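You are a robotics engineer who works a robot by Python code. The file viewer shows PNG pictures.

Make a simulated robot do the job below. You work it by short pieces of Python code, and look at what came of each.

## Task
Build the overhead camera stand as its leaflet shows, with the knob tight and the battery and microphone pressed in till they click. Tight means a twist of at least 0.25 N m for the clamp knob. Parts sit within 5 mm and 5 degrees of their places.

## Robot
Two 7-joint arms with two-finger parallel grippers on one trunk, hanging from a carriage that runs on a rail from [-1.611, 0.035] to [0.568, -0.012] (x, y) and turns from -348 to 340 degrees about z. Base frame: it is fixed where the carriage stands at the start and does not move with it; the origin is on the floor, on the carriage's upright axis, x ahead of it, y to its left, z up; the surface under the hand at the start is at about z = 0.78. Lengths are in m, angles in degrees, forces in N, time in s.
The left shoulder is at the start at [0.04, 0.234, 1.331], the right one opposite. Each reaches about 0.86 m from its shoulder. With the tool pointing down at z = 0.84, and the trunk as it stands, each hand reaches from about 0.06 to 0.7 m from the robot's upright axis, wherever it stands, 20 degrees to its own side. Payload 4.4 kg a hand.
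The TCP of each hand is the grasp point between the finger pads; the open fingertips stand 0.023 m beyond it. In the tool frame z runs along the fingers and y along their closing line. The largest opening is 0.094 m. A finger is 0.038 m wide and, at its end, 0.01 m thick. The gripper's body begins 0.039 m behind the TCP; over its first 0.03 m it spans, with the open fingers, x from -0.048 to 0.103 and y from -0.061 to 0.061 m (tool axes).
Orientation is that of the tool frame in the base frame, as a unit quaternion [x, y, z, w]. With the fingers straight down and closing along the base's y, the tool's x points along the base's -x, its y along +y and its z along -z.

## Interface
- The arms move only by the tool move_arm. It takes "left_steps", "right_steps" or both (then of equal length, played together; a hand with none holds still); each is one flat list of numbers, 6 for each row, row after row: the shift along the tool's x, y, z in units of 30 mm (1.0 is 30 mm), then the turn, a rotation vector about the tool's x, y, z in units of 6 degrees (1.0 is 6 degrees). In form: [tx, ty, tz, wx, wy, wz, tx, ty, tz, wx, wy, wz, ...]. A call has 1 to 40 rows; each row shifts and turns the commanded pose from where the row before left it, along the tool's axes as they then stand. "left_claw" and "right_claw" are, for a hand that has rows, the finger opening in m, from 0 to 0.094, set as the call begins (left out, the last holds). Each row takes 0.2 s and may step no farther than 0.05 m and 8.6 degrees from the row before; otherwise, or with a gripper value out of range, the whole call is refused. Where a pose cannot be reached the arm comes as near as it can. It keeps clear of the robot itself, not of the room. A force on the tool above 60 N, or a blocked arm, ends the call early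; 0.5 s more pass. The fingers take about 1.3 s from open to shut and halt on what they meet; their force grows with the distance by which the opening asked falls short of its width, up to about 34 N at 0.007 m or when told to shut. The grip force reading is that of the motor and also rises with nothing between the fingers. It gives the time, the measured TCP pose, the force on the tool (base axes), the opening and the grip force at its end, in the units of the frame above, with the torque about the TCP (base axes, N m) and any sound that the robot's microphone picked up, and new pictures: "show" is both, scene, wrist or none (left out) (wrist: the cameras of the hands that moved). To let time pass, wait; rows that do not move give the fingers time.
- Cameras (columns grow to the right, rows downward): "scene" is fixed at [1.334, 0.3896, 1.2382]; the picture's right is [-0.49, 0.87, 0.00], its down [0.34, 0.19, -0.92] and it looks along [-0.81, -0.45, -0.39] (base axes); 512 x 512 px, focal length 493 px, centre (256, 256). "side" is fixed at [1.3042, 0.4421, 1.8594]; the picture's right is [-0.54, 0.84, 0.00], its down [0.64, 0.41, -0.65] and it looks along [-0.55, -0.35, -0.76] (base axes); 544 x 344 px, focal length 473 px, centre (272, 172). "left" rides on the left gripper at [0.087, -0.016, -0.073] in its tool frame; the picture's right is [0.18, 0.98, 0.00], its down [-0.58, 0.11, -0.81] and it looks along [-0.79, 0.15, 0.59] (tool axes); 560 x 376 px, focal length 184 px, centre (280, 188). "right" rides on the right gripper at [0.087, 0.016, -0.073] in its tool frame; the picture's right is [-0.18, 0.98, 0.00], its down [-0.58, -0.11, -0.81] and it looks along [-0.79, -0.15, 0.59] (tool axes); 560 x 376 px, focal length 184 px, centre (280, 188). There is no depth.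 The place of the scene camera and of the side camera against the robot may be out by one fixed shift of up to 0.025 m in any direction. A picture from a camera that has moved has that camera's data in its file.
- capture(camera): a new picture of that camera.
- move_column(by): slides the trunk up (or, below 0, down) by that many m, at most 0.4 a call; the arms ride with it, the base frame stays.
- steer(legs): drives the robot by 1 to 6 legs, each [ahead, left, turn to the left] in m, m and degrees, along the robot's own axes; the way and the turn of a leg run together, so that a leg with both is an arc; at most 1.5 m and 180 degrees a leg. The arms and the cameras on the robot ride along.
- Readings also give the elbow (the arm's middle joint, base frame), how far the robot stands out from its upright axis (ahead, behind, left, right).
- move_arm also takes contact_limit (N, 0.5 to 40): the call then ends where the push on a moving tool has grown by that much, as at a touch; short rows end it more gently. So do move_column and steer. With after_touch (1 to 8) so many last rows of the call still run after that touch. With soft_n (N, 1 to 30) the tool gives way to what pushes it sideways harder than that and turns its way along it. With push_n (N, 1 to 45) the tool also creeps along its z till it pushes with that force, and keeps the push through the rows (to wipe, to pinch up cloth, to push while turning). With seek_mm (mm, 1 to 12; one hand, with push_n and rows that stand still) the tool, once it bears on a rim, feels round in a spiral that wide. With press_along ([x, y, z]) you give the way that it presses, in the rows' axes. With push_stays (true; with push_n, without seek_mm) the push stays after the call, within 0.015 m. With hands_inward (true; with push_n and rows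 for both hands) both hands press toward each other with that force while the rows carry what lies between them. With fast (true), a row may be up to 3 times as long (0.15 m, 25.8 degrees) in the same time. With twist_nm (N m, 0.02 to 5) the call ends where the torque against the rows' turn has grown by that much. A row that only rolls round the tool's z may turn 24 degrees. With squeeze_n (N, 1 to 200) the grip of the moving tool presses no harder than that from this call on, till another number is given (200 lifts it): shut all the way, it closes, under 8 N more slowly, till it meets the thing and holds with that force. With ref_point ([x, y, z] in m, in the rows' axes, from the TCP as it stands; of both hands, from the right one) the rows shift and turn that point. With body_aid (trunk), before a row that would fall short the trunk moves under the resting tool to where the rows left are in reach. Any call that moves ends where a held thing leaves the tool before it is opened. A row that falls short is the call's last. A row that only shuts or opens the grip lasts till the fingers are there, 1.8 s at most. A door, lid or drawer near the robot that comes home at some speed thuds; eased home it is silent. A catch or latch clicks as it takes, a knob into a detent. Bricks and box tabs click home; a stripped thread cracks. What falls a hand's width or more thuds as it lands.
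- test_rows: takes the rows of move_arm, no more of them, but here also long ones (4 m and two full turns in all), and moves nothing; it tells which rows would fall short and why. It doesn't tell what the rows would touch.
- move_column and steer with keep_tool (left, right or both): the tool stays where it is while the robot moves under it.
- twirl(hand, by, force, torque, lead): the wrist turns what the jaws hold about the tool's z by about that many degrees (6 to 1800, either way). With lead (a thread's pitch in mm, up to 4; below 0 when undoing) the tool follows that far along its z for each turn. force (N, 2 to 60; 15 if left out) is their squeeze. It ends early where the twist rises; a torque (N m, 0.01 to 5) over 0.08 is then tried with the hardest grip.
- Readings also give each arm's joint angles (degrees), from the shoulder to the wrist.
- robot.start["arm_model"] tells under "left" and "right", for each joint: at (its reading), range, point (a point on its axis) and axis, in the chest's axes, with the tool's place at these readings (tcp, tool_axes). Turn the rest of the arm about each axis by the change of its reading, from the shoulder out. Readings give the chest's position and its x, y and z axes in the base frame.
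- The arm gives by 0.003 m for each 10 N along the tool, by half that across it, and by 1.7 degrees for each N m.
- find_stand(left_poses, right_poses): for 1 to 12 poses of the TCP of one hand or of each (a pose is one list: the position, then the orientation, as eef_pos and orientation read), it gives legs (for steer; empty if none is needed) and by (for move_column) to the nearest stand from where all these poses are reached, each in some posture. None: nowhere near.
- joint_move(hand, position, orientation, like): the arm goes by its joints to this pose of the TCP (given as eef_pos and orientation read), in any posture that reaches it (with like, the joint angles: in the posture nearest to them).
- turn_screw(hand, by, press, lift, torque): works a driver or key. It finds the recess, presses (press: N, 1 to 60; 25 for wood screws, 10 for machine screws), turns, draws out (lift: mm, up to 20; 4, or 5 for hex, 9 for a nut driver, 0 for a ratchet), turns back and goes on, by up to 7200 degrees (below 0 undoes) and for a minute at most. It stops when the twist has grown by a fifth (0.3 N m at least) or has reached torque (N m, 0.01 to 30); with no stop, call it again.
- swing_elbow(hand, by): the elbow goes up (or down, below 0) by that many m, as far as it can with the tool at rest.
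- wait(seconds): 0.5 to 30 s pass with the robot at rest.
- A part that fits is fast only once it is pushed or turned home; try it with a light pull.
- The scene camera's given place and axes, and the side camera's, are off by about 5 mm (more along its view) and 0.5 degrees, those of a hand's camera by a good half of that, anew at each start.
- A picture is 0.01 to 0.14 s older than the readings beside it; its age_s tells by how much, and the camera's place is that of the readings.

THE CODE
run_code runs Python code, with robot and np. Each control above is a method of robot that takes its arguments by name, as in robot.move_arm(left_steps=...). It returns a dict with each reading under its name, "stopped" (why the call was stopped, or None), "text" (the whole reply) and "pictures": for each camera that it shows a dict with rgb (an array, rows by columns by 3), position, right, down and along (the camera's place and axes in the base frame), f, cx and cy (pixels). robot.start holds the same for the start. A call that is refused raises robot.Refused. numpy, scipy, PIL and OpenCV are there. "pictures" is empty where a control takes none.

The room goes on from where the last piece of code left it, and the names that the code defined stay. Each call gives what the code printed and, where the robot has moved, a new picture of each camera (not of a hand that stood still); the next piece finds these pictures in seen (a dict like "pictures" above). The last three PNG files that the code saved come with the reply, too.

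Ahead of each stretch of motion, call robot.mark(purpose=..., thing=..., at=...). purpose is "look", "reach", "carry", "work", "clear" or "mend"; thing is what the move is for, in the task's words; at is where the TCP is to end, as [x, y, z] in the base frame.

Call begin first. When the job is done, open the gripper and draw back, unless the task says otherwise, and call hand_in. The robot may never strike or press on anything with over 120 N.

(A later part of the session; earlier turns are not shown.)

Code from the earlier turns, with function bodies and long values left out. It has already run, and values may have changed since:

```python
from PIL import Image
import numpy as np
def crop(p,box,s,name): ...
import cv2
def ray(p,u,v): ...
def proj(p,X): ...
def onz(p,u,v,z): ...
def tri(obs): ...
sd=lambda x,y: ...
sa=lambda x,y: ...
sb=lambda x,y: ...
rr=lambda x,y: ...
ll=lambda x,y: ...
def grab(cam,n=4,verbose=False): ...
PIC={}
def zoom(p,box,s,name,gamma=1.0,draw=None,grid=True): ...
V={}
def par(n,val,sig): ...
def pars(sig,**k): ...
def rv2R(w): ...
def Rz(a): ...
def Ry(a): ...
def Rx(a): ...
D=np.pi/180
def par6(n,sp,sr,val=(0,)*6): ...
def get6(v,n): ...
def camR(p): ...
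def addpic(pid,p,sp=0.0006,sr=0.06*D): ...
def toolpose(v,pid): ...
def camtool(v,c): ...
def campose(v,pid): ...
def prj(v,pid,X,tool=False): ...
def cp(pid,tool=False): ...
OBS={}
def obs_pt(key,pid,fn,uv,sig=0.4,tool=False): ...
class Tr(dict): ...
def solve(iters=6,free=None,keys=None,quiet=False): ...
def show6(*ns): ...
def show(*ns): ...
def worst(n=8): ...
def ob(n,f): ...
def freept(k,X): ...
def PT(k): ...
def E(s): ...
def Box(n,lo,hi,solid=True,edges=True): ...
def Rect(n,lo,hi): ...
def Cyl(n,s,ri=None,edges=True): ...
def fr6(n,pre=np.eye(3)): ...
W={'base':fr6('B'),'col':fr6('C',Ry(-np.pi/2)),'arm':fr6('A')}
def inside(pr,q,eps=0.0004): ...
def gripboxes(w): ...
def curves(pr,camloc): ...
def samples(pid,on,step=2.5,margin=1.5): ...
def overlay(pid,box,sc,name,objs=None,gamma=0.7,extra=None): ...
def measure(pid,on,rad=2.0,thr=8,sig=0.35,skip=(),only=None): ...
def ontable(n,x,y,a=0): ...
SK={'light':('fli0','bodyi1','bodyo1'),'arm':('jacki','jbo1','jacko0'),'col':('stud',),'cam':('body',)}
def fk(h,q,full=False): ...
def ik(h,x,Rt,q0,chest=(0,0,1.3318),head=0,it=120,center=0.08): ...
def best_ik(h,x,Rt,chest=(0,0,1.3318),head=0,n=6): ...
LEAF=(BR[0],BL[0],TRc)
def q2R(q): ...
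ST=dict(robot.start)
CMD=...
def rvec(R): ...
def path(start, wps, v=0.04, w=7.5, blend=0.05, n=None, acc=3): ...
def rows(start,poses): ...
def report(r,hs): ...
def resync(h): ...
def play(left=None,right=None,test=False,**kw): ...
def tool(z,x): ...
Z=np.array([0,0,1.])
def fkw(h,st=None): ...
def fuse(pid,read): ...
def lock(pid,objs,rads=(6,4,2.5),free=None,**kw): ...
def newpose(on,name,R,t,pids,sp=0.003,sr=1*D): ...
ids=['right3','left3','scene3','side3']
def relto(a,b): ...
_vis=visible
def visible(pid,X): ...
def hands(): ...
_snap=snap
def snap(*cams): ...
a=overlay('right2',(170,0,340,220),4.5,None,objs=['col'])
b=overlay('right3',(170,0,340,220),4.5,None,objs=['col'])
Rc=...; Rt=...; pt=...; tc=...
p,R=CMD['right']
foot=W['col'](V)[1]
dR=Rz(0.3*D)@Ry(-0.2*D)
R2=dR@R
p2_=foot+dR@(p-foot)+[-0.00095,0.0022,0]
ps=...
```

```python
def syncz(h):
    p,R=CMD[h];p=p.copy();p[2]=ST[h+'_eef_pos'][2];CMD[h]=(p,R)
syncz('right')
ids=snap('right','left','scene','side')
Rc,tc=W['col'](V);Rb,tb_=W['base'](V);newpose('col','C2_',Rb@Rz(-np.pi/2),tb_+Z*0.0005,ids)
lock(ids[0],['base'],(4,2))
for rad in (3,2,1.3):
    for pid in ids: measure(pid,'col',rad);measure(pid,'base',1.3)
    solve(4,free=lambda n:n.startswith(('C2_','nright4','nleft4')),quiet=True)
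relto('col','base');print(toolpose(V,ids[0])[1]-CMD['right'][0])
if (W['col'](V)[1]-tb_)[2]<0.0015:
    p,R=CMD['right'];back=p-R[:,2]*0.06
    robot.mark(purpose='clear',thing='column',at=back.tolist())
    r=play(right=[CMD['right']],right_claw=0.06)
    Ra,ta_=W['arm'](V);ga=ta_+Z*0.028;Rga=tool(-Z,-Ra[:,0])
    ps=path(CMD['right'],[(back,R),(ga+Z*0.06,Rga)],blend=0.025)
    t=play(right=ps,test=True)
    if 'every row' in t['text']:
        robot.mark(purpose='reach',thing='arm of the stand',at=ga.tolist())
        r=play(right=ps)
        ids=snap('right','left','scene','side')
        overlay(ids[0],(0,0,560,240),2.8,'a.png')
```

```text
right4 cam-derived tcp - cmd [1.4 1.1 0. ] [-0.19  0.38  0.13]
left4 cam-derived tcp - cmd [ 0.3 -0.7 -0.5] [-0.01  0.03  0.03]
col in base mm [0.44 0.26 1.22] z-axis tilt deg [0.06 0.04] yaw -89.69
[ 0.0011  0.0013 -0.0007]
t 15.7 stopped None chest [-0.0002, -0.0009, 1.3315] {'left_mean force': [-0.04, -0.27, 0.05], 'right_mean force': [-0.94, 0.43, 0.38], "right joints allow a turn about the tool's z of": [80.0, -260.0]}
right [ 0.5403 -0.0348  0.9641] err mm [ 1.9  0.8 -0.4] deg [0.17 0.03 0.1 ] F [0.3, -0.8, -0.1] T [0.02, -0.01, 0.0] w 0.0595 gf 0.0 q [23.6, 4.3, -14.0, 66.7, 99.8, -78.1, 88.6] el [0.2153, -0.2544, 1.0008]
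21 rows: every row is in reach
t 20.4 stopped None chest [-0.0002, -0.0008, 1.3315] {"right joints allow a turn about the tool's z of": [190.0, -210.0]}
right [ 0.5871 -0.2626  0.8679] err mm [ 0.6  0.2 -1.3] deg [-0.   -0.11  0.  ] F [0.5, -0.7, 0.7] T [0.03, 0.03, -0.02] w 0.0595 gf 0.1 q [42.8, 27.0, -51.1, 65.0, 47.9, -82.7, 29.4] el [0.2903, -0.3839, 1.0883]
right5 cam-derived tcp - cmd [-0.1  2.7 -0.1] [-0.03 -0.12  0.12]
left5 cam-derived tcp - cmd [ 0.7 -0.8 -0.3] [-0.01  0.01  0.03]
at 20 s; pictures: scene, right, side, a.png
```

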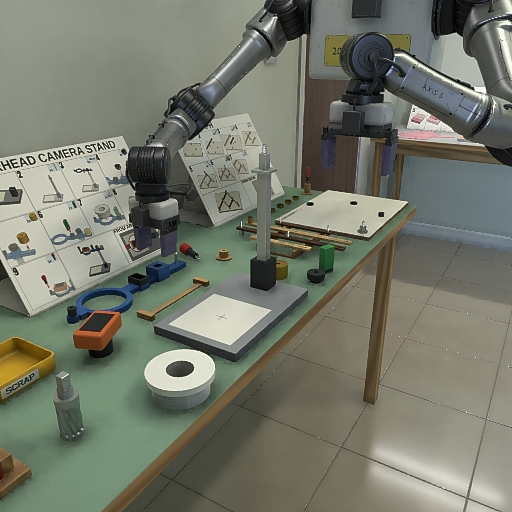

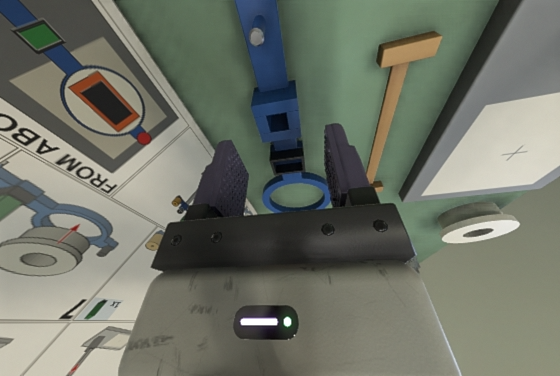

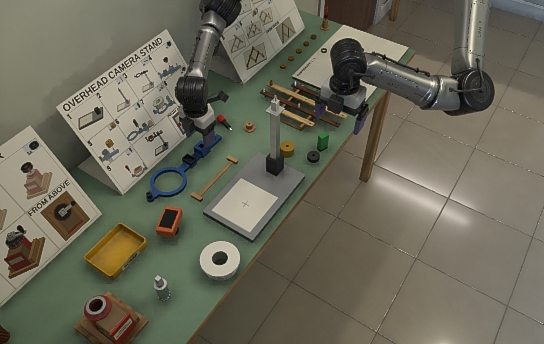

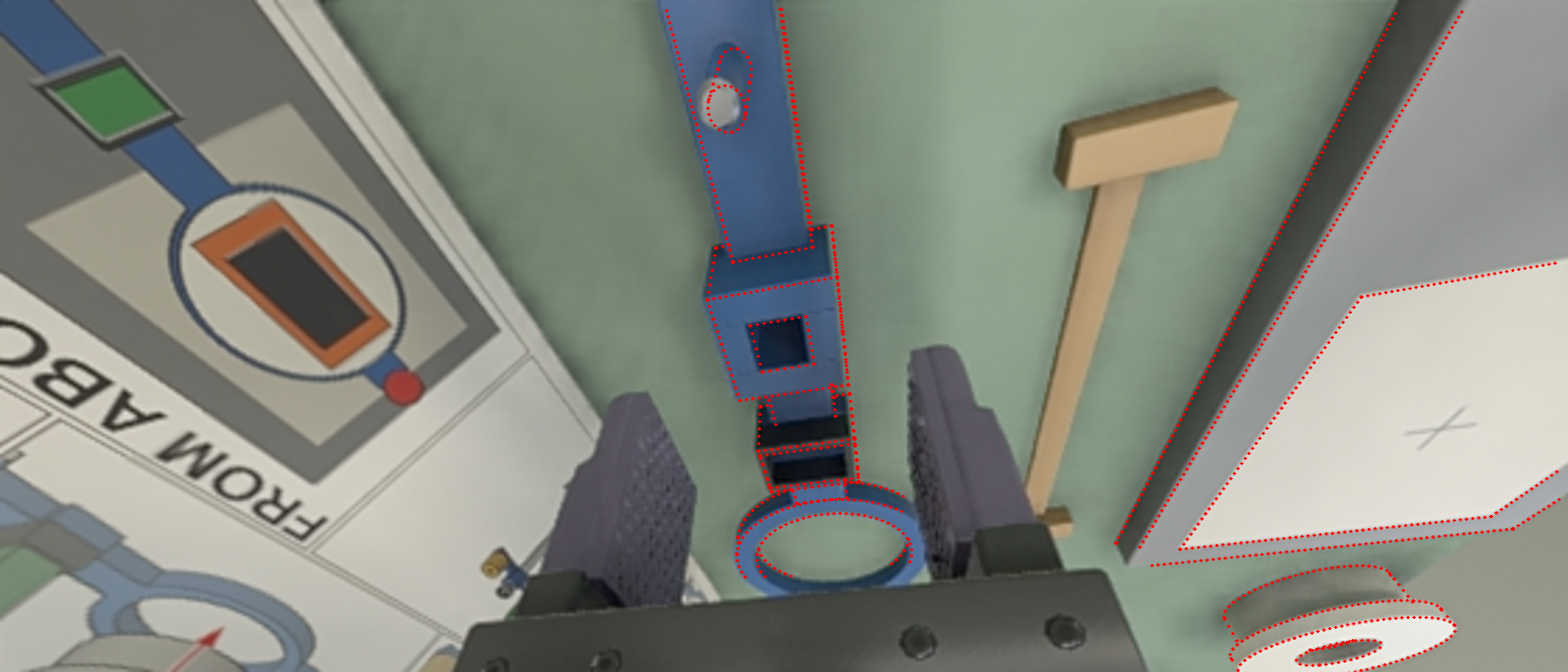

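```python
Rc,tc=W['col'](V);newpose('col','C3_',Rc,tc,ids)
lock(ids[0],['base','arm'],(3,2,1.5));measure(ids[0],'light',2,skip=SK['light'])
for rad in (2,1.3):
    for pid in ids[1:]: measure(pid,'col',rad);measure(pid,'base',1.3)
    solve(3)
relto('col','base');show6('cleft','cright','B','A');print(toolpose(V,ids[0])[1]-CMD['right'][0]);Rc,tc=W['col'](V);print('collar top',tc+Rc[:,2]*V['zc1'])
show('ah','ahz','ai','aw','at','ax0','apx','apr','apz','abx','aba','abb','abz','abia','abib','arx','aro','ari','ajx','ajr','ajz');show('lro','lri','lrb','lz0','lz1','Lx','Ly','tz')
def rectify(pid,u0,u1,v0,v1,res,name):
    br,bl,tr=LEAF;eu=(br-bl)/np.linalg.norm(br-bl);ev=(tr-br)/np.linalg.norm(tr-br)
    uu,vv=np.meshgrid(np.arange(u0,u1,res),np.arange(v1,v0,-res));X=bl+uu[...,None]*eu+vv[...,None]*ev
    m=(prj(V,pid,X)-0.5).astype(np.float32);im=cv2.remap(PIC[pid]['img'],m[...,0],m[...,1],cv2.INTER_CUBIC)
    Image.fromarray(np.clip(im*1.3,0,255).astype(np.uint8)).save(name)
rectify('right5',0.0,0.42,0,0.28,0.0003,'a.png');rectify('right0',0.0,0.42,0,0.28,0.0003,'b.png');rectify('right2',0.0,0.42,0,0.28,0.0003,'c.png')
```

```text
rms 0.69 n 13241 its 3
rms 0.68 n 13253 its 3
col in base mm [-0.53  0.13  0.87] z-axis tilt deg [ 0.15 -0.02] yaw -90.61
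cleft mm [-7.7 -0.1  6.7] deg [ 0.13 -0.34 -0.32] +- [0.37 0.18 0.43 0.04 0.05 0.06]
cright mm [ 2.7  0.1 -1.9] deg [ 0.27 -0.03 -0.  ] +- [0.37 0.17 0.43 0.04 0.04 0.05]
B mm [539.3 -29.1 797.7] deg [ 0.  -0.  -1.2] +- [0.38 0.27 0.55 0.   0.   0.05]
A mm [ 586.2 -263.   781.2] deg [-0.    0.   -3.35] +- [0.43 0.41 0.57 0.   0.   0.05]
[ 0.0011  0.0024 -0.001 ]
collar top [ 0.5394 -0.0291  1.037 ]
{'ah': ((17.8), (0.0)), 'ahz': ((29.1), (0.1)), 'ai': ((8.1), (0.0)), 'aw': ((11.8), (0.0)), 'at': ((10.9), (0.0)), 'ax0': ((-78.8), (0.5)), 'apx': ((-59.5), (0.1)), 'apr': ((3.7), (0.0)), 'apz': ((37.7), (0.1)), 'abx': ((57.9), (0.1)), 'aba': ((12.1), (0.0)), 'abb': ((18.0), (0.0)), 'abz': ((25.1), (0.1)), 'abia': ((9.5), (0.1)), 'abib': ((18.0), (0.1)), 'arx': ((149.7), (0.2)), 'aro': ((52.8), (0.1)), 'ari': ((42.1), (0.1)), 'ajx': ((223.3), (0.3)), 'ajr': ((7.5), (0.1)), 'ajz': ((26.6), (0.2))}
{'lro': ((49.8), (0.1)), 'lri': ((19.8), (0.1)), 'lrb': ((42.1), (0.1)), 'lz0': ((27.1), (0.2)), 'lz1': ((37.3), (0.1)), 'Lx': ((872.1), (0.6)), 'Ly': ((18.0), (0.4)), 'tz': ((781.2), (0.6))}
at 20 s; pictures: a.png, b.png, c.png
```

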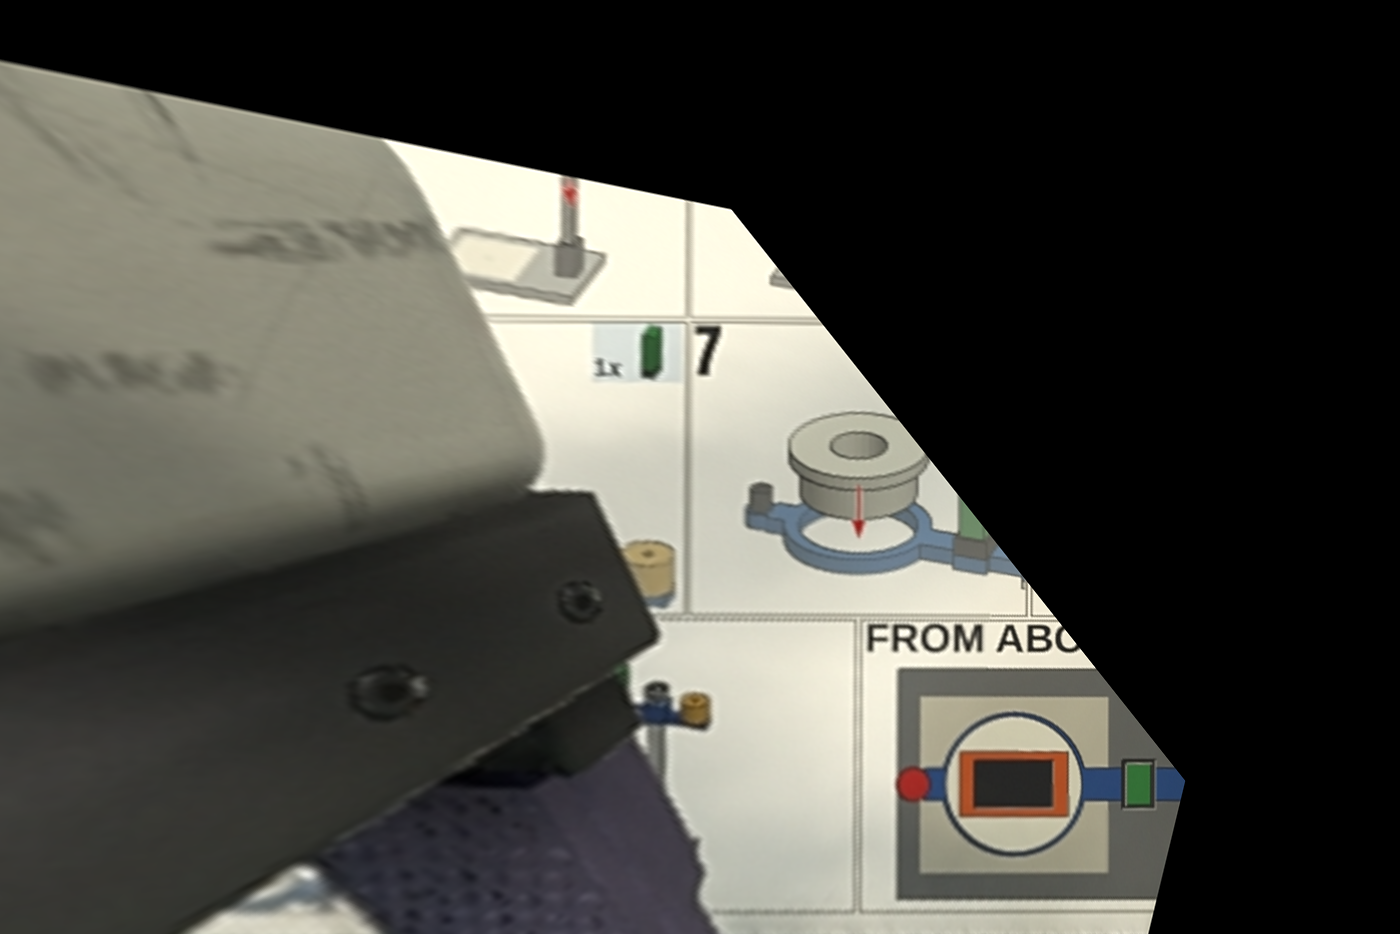

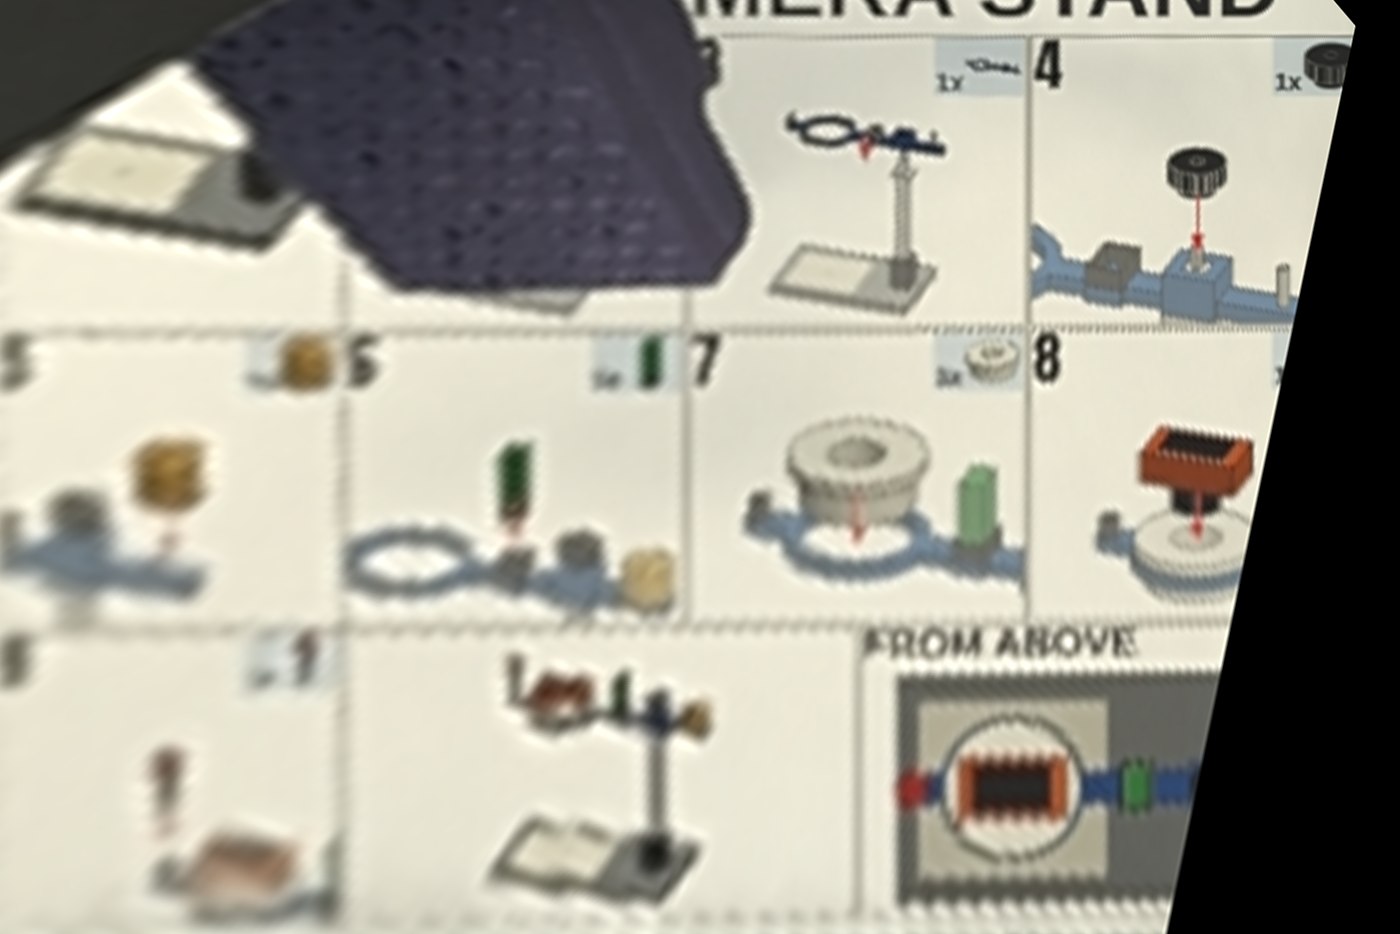

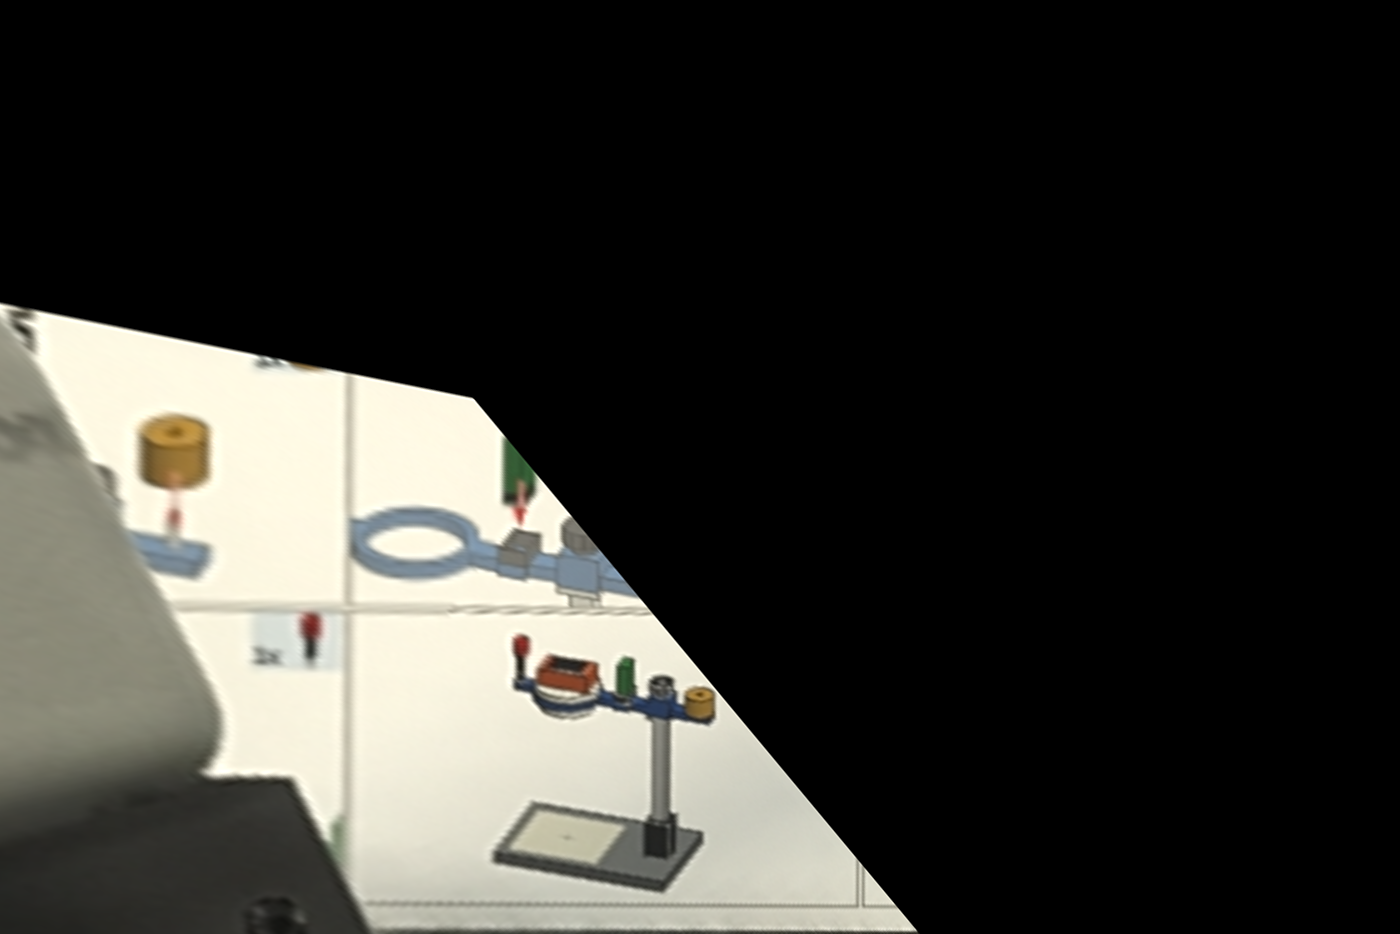

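```python
def rebase(h,pid,k=1.0):
    p,R=CMD[h];CMD[h]=(p+k*(toolpose(V,pid)[1]-p),R)
rebase('right','right5',0.85)
Ra,ta_=W['arm'](V);ga=ta_+Z*0.0275;Rga=tool(-Z,-Ra[:,0])
robot.mark(purpose='reach',thing='arm of the stand',at=ga.tolist())
r=play(right=path(CMD['right'],[(ga,Rga)],v=0.03))
r=play(right=[CMD['right']],right_claw=0.0)
ids=snap('right')
Rc,tc=W['col'](V);ctop=tc+Rc[:,2]*V['zc1']
if 0.032<r['right_grip_width']<0.038:
    robot.mark(purpose='carry',thing='arm of the stand',at=(ctop+Z*0.0275).tolist())
    def column(by,**kw):
        z0=ST['chest position'][2];r=robot.move_column(by=by,**kw);dz=r['chest position'][2]-z0
        for h in CMD:
            if kw.get('keep_tool') not in (h,'both'): CMD[h]=(CMD[h][0]+Z*dz,CMD[h][1])
        report(r,CMD);return r
    r=column(0.11)
    Rb,tb_=W['base'](V);Rpl=tool(-Z,-Rb[:,0]);hov=ctop+Z*(0.0275+0.045+0.008)
    ps=path(CMD['right'],[(np.array([0.558,-0.13,1.128]),Rpl),(hov+Z*0.012,Rpl),(hov,Rpl)])
    t=play(right=ps,test=True)
```

```text
t 21.6 stopped None chest [-0.0002, -0.0009, 1.3315] {"right joints allow a turn about the tool's z of": [190.0, -200.0]}
right [ 0.5864 -0.264   0.8076] err mm [ 0.2 -1.  -1.1] deg [-0.    0.    0.03] F [-0.3, 1.0, 0.1] T [0.01, -0.02, 0.02] w 0.0595 gf 0.0 q [41.6, 22.4, -51.6, 52.8, 46.4, -74.4, 24.4] el [0.2891, -0.353, 1.0763]
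t 22.5 stopped None chest [-0.0002, -0.0009, 1.3315] {'left_mean force': [-0.26, -0.04, -0.27], 'right_mean force': [0.07, -0.05, 0.13], "right joints allow a turn about the tool's z of": [190.0, -200.0]}
right [ 0.5864 -0.264   0.8076] err mm [ 0.2 -1.  -1.1] deg [-0.    0.    0.03] F [-0.1, 1.0, 0.0] T [0.06, 0.0, 0.0] w 0.0359 gf 33.3 q [41.6, 22.4, -51.6, 52.8, 46.4, -74.4, 24.4] el [0.2891, -0.353, 1.0763]
right6 cam-derived tcp - cmd [ 0.1 -1.1  0.9] [-0.06 -0.2   0.  ]
t 24.4 stopped None chest [0.0002, 0.0008, 1.441] {}
left [0.5007 0.1338 1.178 ] err mm [-0.4  0.1 -0.1] deg [0.   0.11 0.  ] F [0.3, -0.7, 0.2] T [-0.01, -0.01, -0.02] w 0.094 gf 0.1 q [47.0, 24.8, -47.3, 103.8, 54.0, -115.2, 55.8] el [0.311, 0.3699, 1.2198]
right [ 0.5858 -0.2628  0.9178] err mm [-0.4  0.2 -0.4] deg [0.   0.11 0.03] F [0.0, 0.3, -2.5] T [0.02, 0.09, 0.01] w 0.0359 gf 33.7 q [42.1, 22.6, -53.1, 52.6, 47.5, -74.0, 24.8] el [0.2901, -0.3557, 1.1914]
13 rows: every row is in reach
at 24 s; pictures: scene, right, left, side
```

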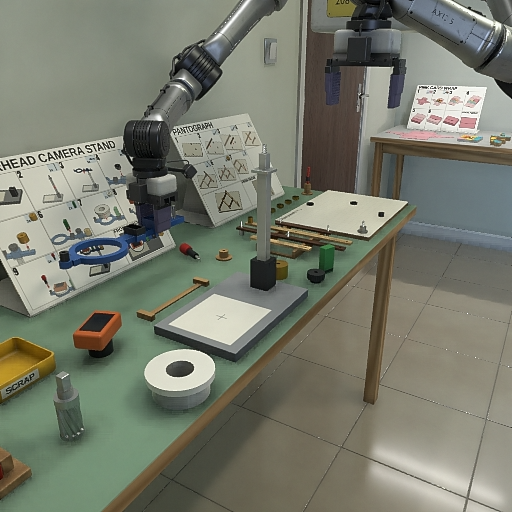

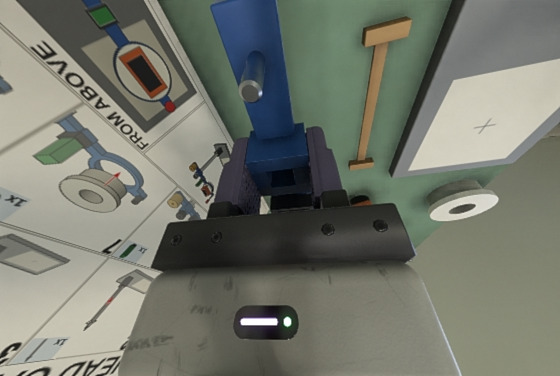

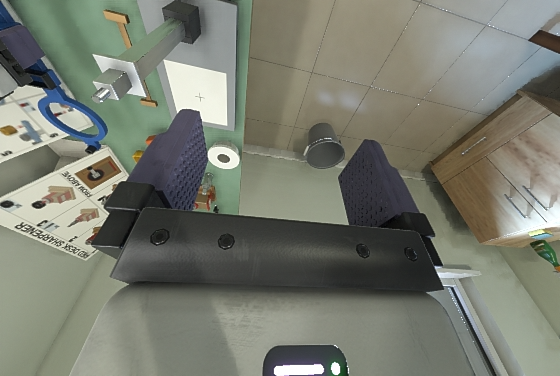

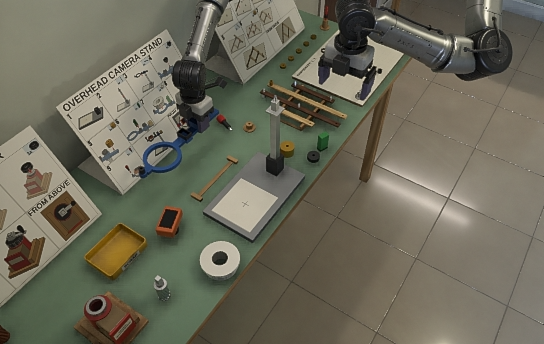

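```python
ids7=snap('right','left')
lock('right6',['base','arm'],(4,2,1.5));lock('left7',['base','col'],(3,2,1.3));solve(3)
Rt,pt=toolpose(V,'right6');Ra,ta_=W['arm'](V);hR,ht=Rt.T@Ra,Rt.T@(ta_-pt);print(hR,ht)
Rc,tc=W['col'](V);ctop=tc+Rc[:,2]*V['zc1'];print(ctop);relto('col','base');show('ct','zt','zs','rs','zc1')
hov=ctop+Z*0.053-Rpl@(ht*[1,0,1])
ps=path(CMD['right'],[(np.array([0.558,-0.13,1.128]),Rpl),(hov+Z*0.012,Rpl),(hov,Rpl)])
r=play(right=ps)
ids=snap('right','left','scene','side')
p,R=CMD['right'];newpose('arm','A1_',R@hR,p+R@ht,ids)
def trio(ids,objs=None,sbox=(140,90,320,215),dbox=(195,60,320,165),lbox=(0,0,280,220)):
    a=overlay(ids[-2],sbox,7,'b.png',objs);b=overlay(ids[-1],dbox,9,'c.png',objs);overlay(ids[-3],lbox,5,'a.png',objs)
trio(ids)
```

```text
right7 cam-derived tcp - cmd [-1.9  1.2  0.2] [0.   0.18 0.12]
left7 cam-derived tcp - cmd [-0.4 -0.8  0. ] [ 0.03  0.09 -0.05]
rms 0.69 n 14376 its 3
[[-1.     -0.0009 -0.0004]
 [-0.0009  1.      0.0014]
 [ 0.0004  0.0014 -1.    ]] [ 0.001  -0.0001  0.0275]
[ 0.5393 -0.0294  1.0371]
col in base mm [-0.35  0.02  0.87] z-axis tilt deg [ 0.1 -0. ] yaw -90.17
{'ct': ((7.6), (0.0)), 'zt': ((267.9), (0.4)), 'zs': ((283.9), (0.4)), 'rs': ((3.4), (0.0)), 'zc1': ((238.5), (0.3))}
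t 27.5 stopped None chest [0.0002, -0.0007, 1.4411] {"right joints allow a turn about the tool's z of": [130.0, -240.0]}
right [ 0.5405 -0.0305  1.1188] err mm [ 0.2 -1.1  1.3] deg [-0.11  0.12 -0.06] F [-0.2, 0.1, -3.0] T [-0.01, 0.14, -0.02] w 0.0359 gf 33.9 q [52.2, 11.9, -59.2, 83.7, 49.8, -103.3, 57.8] el [0.3455, -0.2849, 1.2256]
right8 cam-derived tcp - cmd [0.4 0.6 1.9] [-0.15  0.07 -0.04]
left8 cam-derived tcp - cmd [0.7 0.7 1.2] [0.05 0.04 0.02]
at 27 s; pictures: scene, right, side, b.png, c.png, a.png
```

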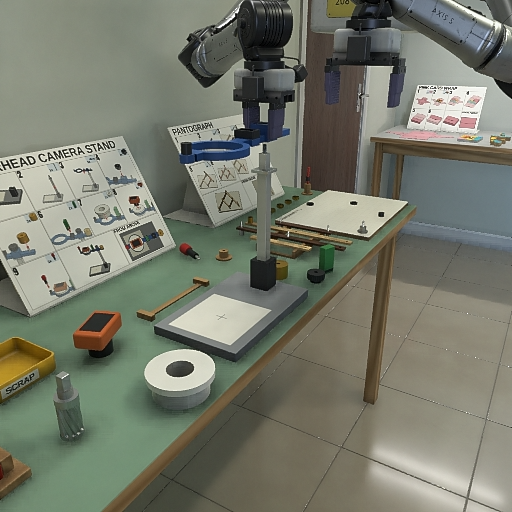

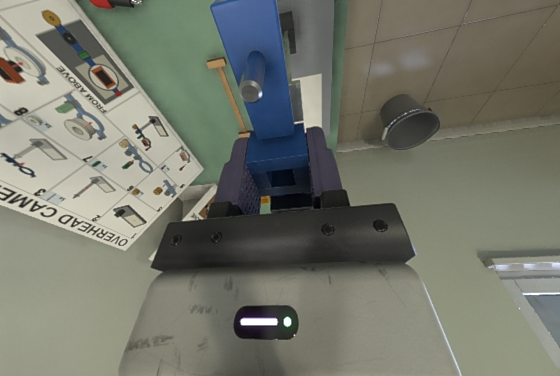

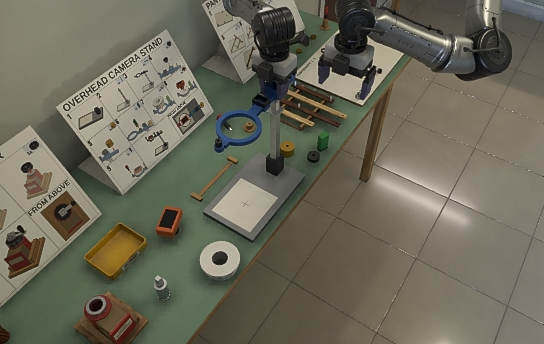

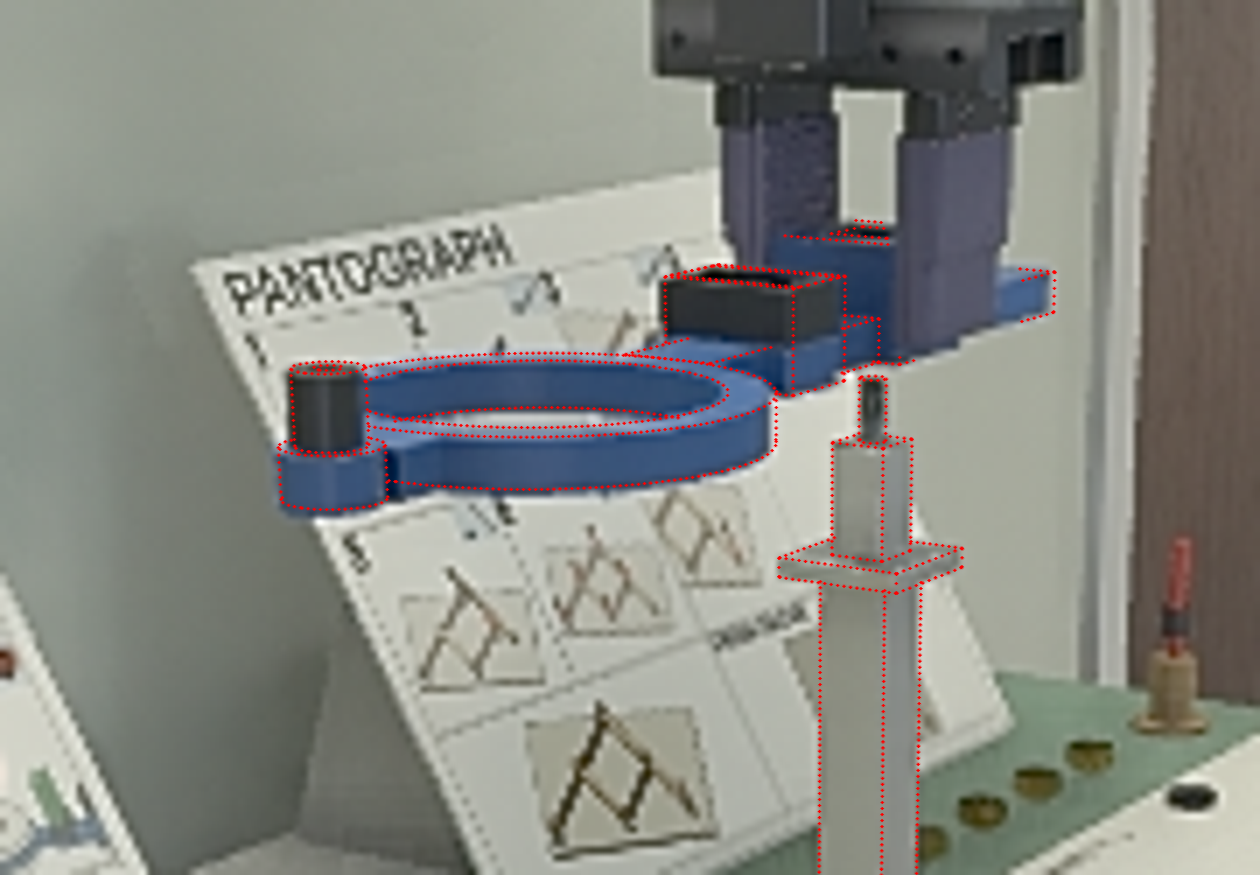

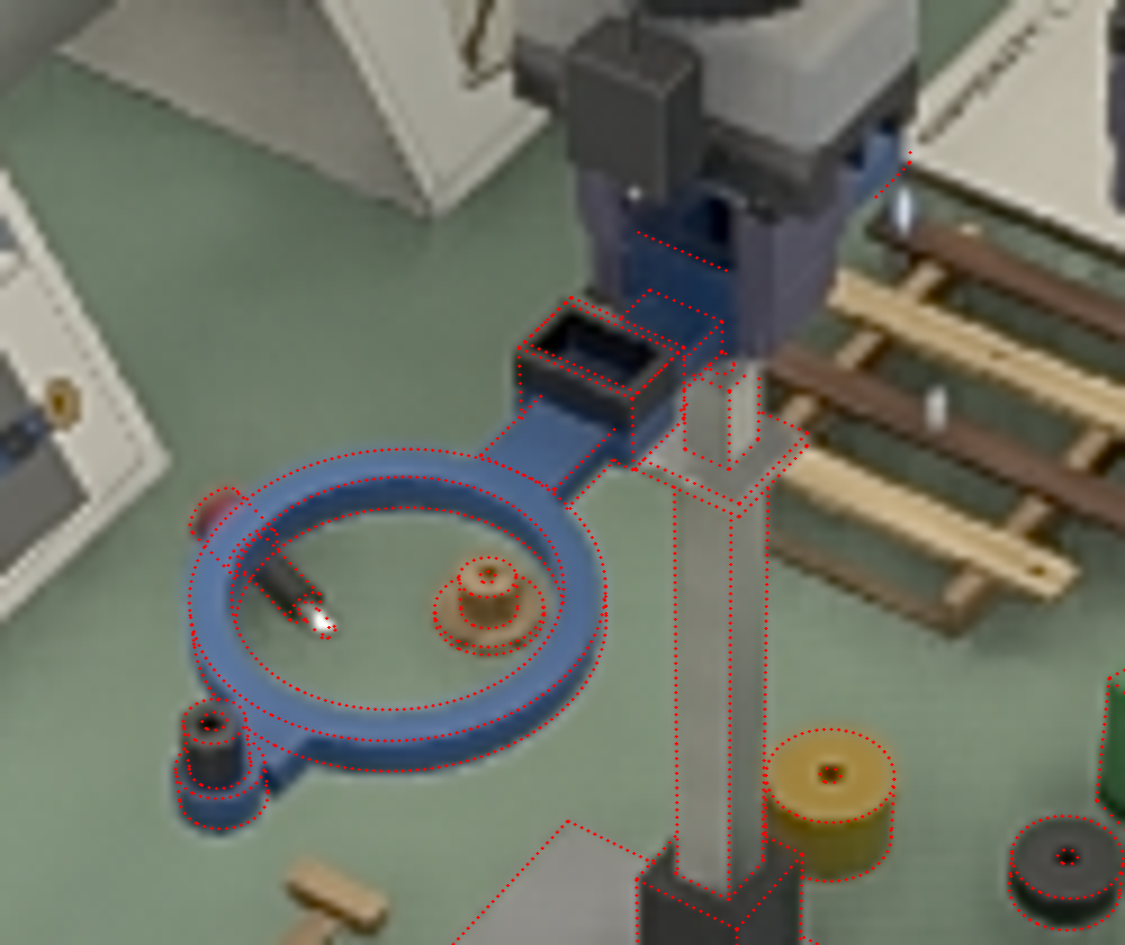

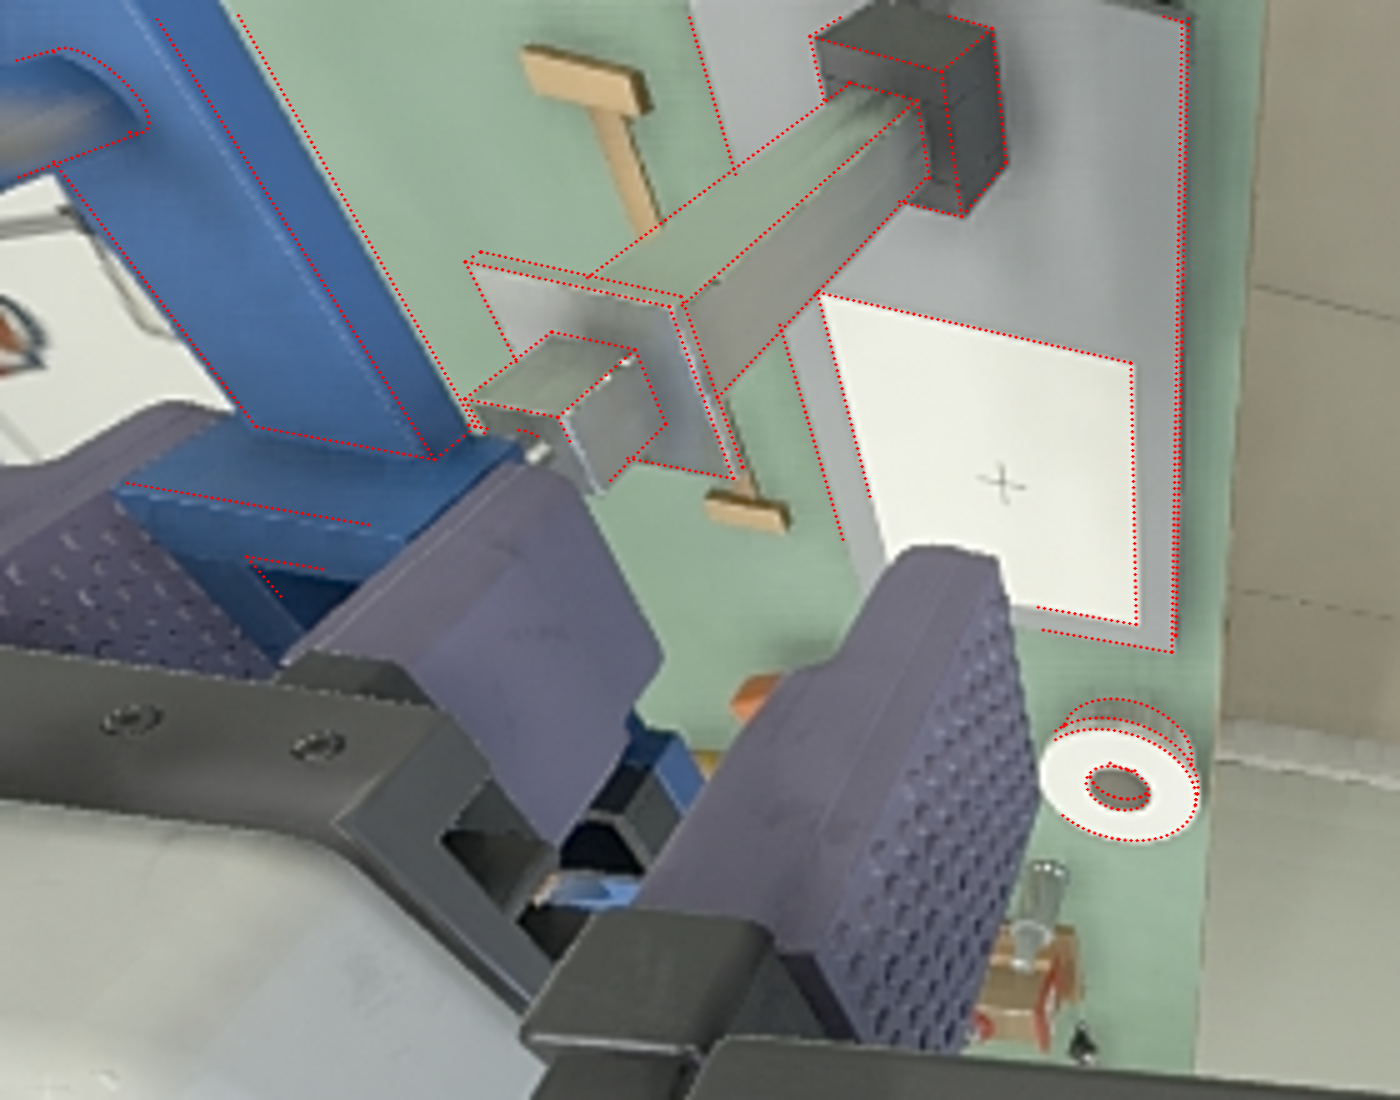

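```python
SK['arm']=('jacki','jbo1','jacko0','bayin');pars(0.0003,abia=0.0092,abib=0.0152)
for k in [k for k in OBS if 'bayin' in k[0]]: del OBS[k]
lock('left8',['base','col'],(2,1.3))
for rad in (4,2.5,1.5):
    for pid in ids: measure(pid,'arm',rad if pid[0]!='s' else min(rad,1.5),skip=SK['arm'])
    solve(4,free=lambda n:n.startswith(('A1_','nright8','nleft8')),quiet=True)
solve(3);worst()
def offs(a,b,pa=(0,0,0),pb=(0,0,0)):
    Ra,ta=W[a](V);Rb,tb=W[b](V);d=ta+Ra@pa-tb-Rb@pb;print(a,'-',b,'mm',np.round(d*1e3,2),'tilt a',np.round(Ra[:2,2]/D,2),'tilt b',np.round(Rb[:2,2]/D,2),'yaws',np.round([np.arctan2(R[1,0],R[0,0])/D for R in(Ra,Rb)],2));return d
d=offs('arm','col',pb=(0,0,V['zt']));print(toolpose(V,'right8')[1]-CMD['right'][0])
Rt,pt=toolpose(V,'right8');Ra,ta_=W['arm'](V);print(Rt.T@Ra,Rt.T@(ta_-pt))
Image.fromarray(np.hstack([zoom(PIC[p],(230,40,320,200),5,None,0.5) for p in('right6','right7','right8')])).save('b.png')
overlay('left8',(0,0,280,220),5,'a.png');
```

```text
rms 0.69 n 15572 its 3
[(4.1, ('e:col:collarx11', 'scene0')), (4.0, ('e:col:tenonz01', 'right2')), (3.9, ('e:col:tenonx10', 'right4')), (3.9, ('e:arm:pins1', 'right1')), (3.8, ('e:col:collarz11', 'right2')), (3.7, ('e:col:tenony01', 'right4')), (3.4, ('e:col:collarx10', 'side3')), (3.4, ('e:arm:barz11', 'left3'))]
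arm - col mm [ 0.5  -0.98 23.66] tilt a [0.39 0.13] tilt b [ 0.08 -0.07] yaws [ -1.24 -91.4 ]
[ 0.0007 -0.0006  0.0003]
[[-1.     -0.0025 -0.0042]
 [-0.0025  1.      0.0008]
 [ 0.0042  0.0008 -1.    ]] [ 0.001  -0.0003  0.0277]
at 27 s; pictures: b.png, a.png
```

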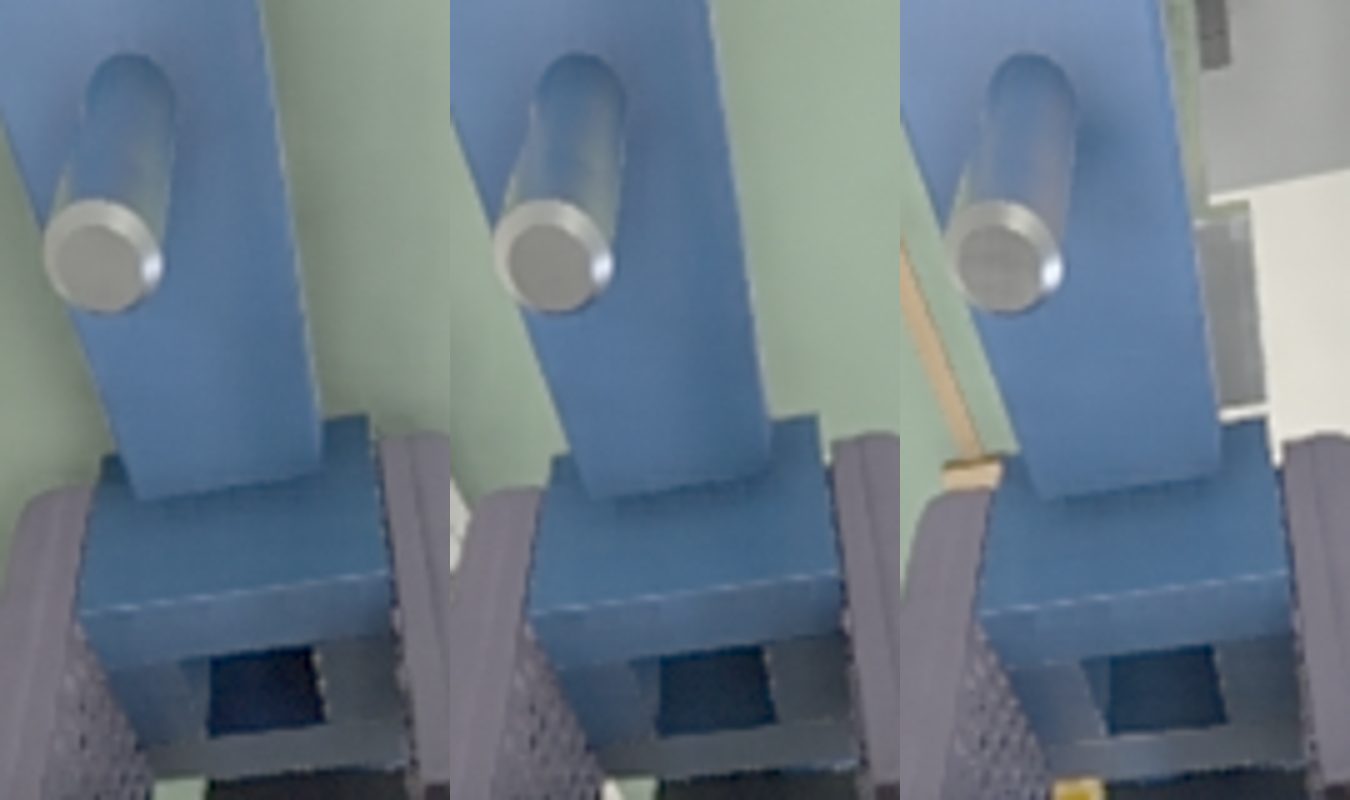

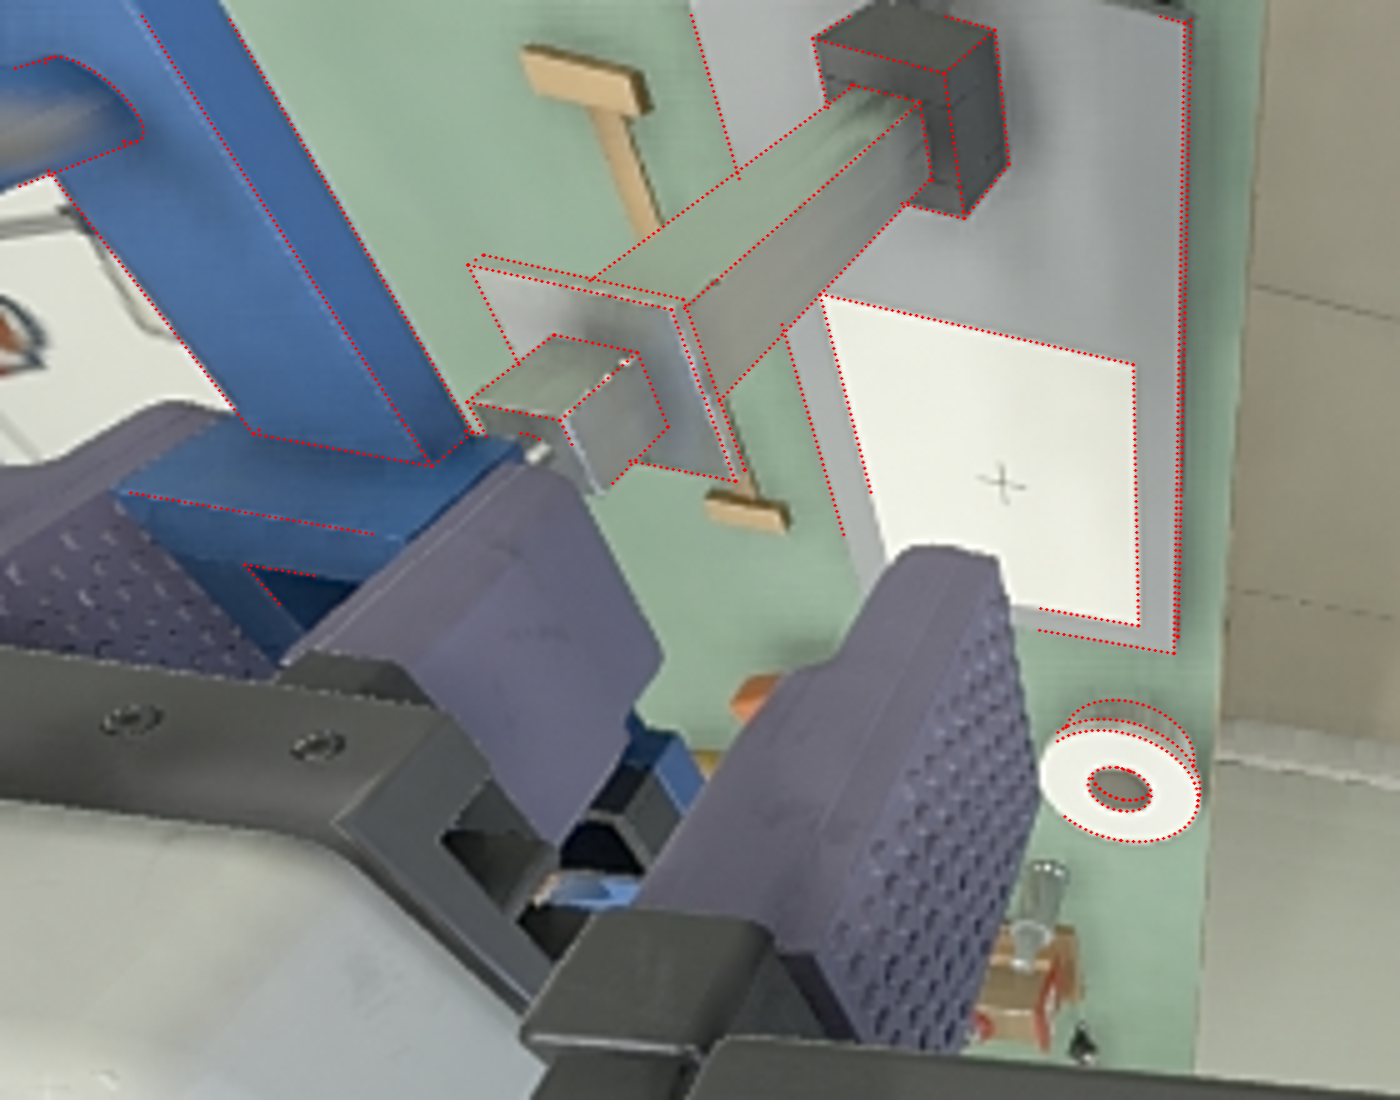

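```python
p,R=CMD['right'];foot=W['arm'](V)[1]
dR=Ry(-0.25*D)@Rx(0.12*D);R2=dR@R;p2_=foot+dR@(p-foot)-d*[1,1,0]
ps=[(p2_-Z*s,R2) for s in [0.004,0.009,0.014,0.018,0.021,0.023,0.025,0.027,0.03,0.035,0.04,0.045,0.049,0.052,0.054,0.056,0.058]]
r=play(right=ps,contact_limit=8);syncz('right');print('down',p[2]-CMD['right'][0][2])
```

```text
t 31.4 stopped stopped in row 17 (right hand): the force on the tool changed by as much as was asked; the commanded pose now lies on the row's line, as far along as the tool got chest [0.0002, -0.0007, 1.441] {"right joints allow a turn about the tool's z of": [150.0, -240.0], 'stopped in row 17 (right hand)': "the force on the tool changed by as much as was asked; the commanded pose now lies on the row's line, as far along as the tool got"}
right [ 0.5399 -0.0305  1.0659] err mm [ 0.3 -2.   6.4] deg [0.11 0.25 0.06] F [0.3, -1.3, 0.6] T [0.01, 0.08, -0.02] w 0.0359 gf 33.9 q [48.9, 11.4, -60.8, 79.4, 46.6, -97.3, 55.4] el [0.3281, -0.2795, 1.2088]
down 0.051640651229711176
at 31 s; pictures: scene, right, side
```

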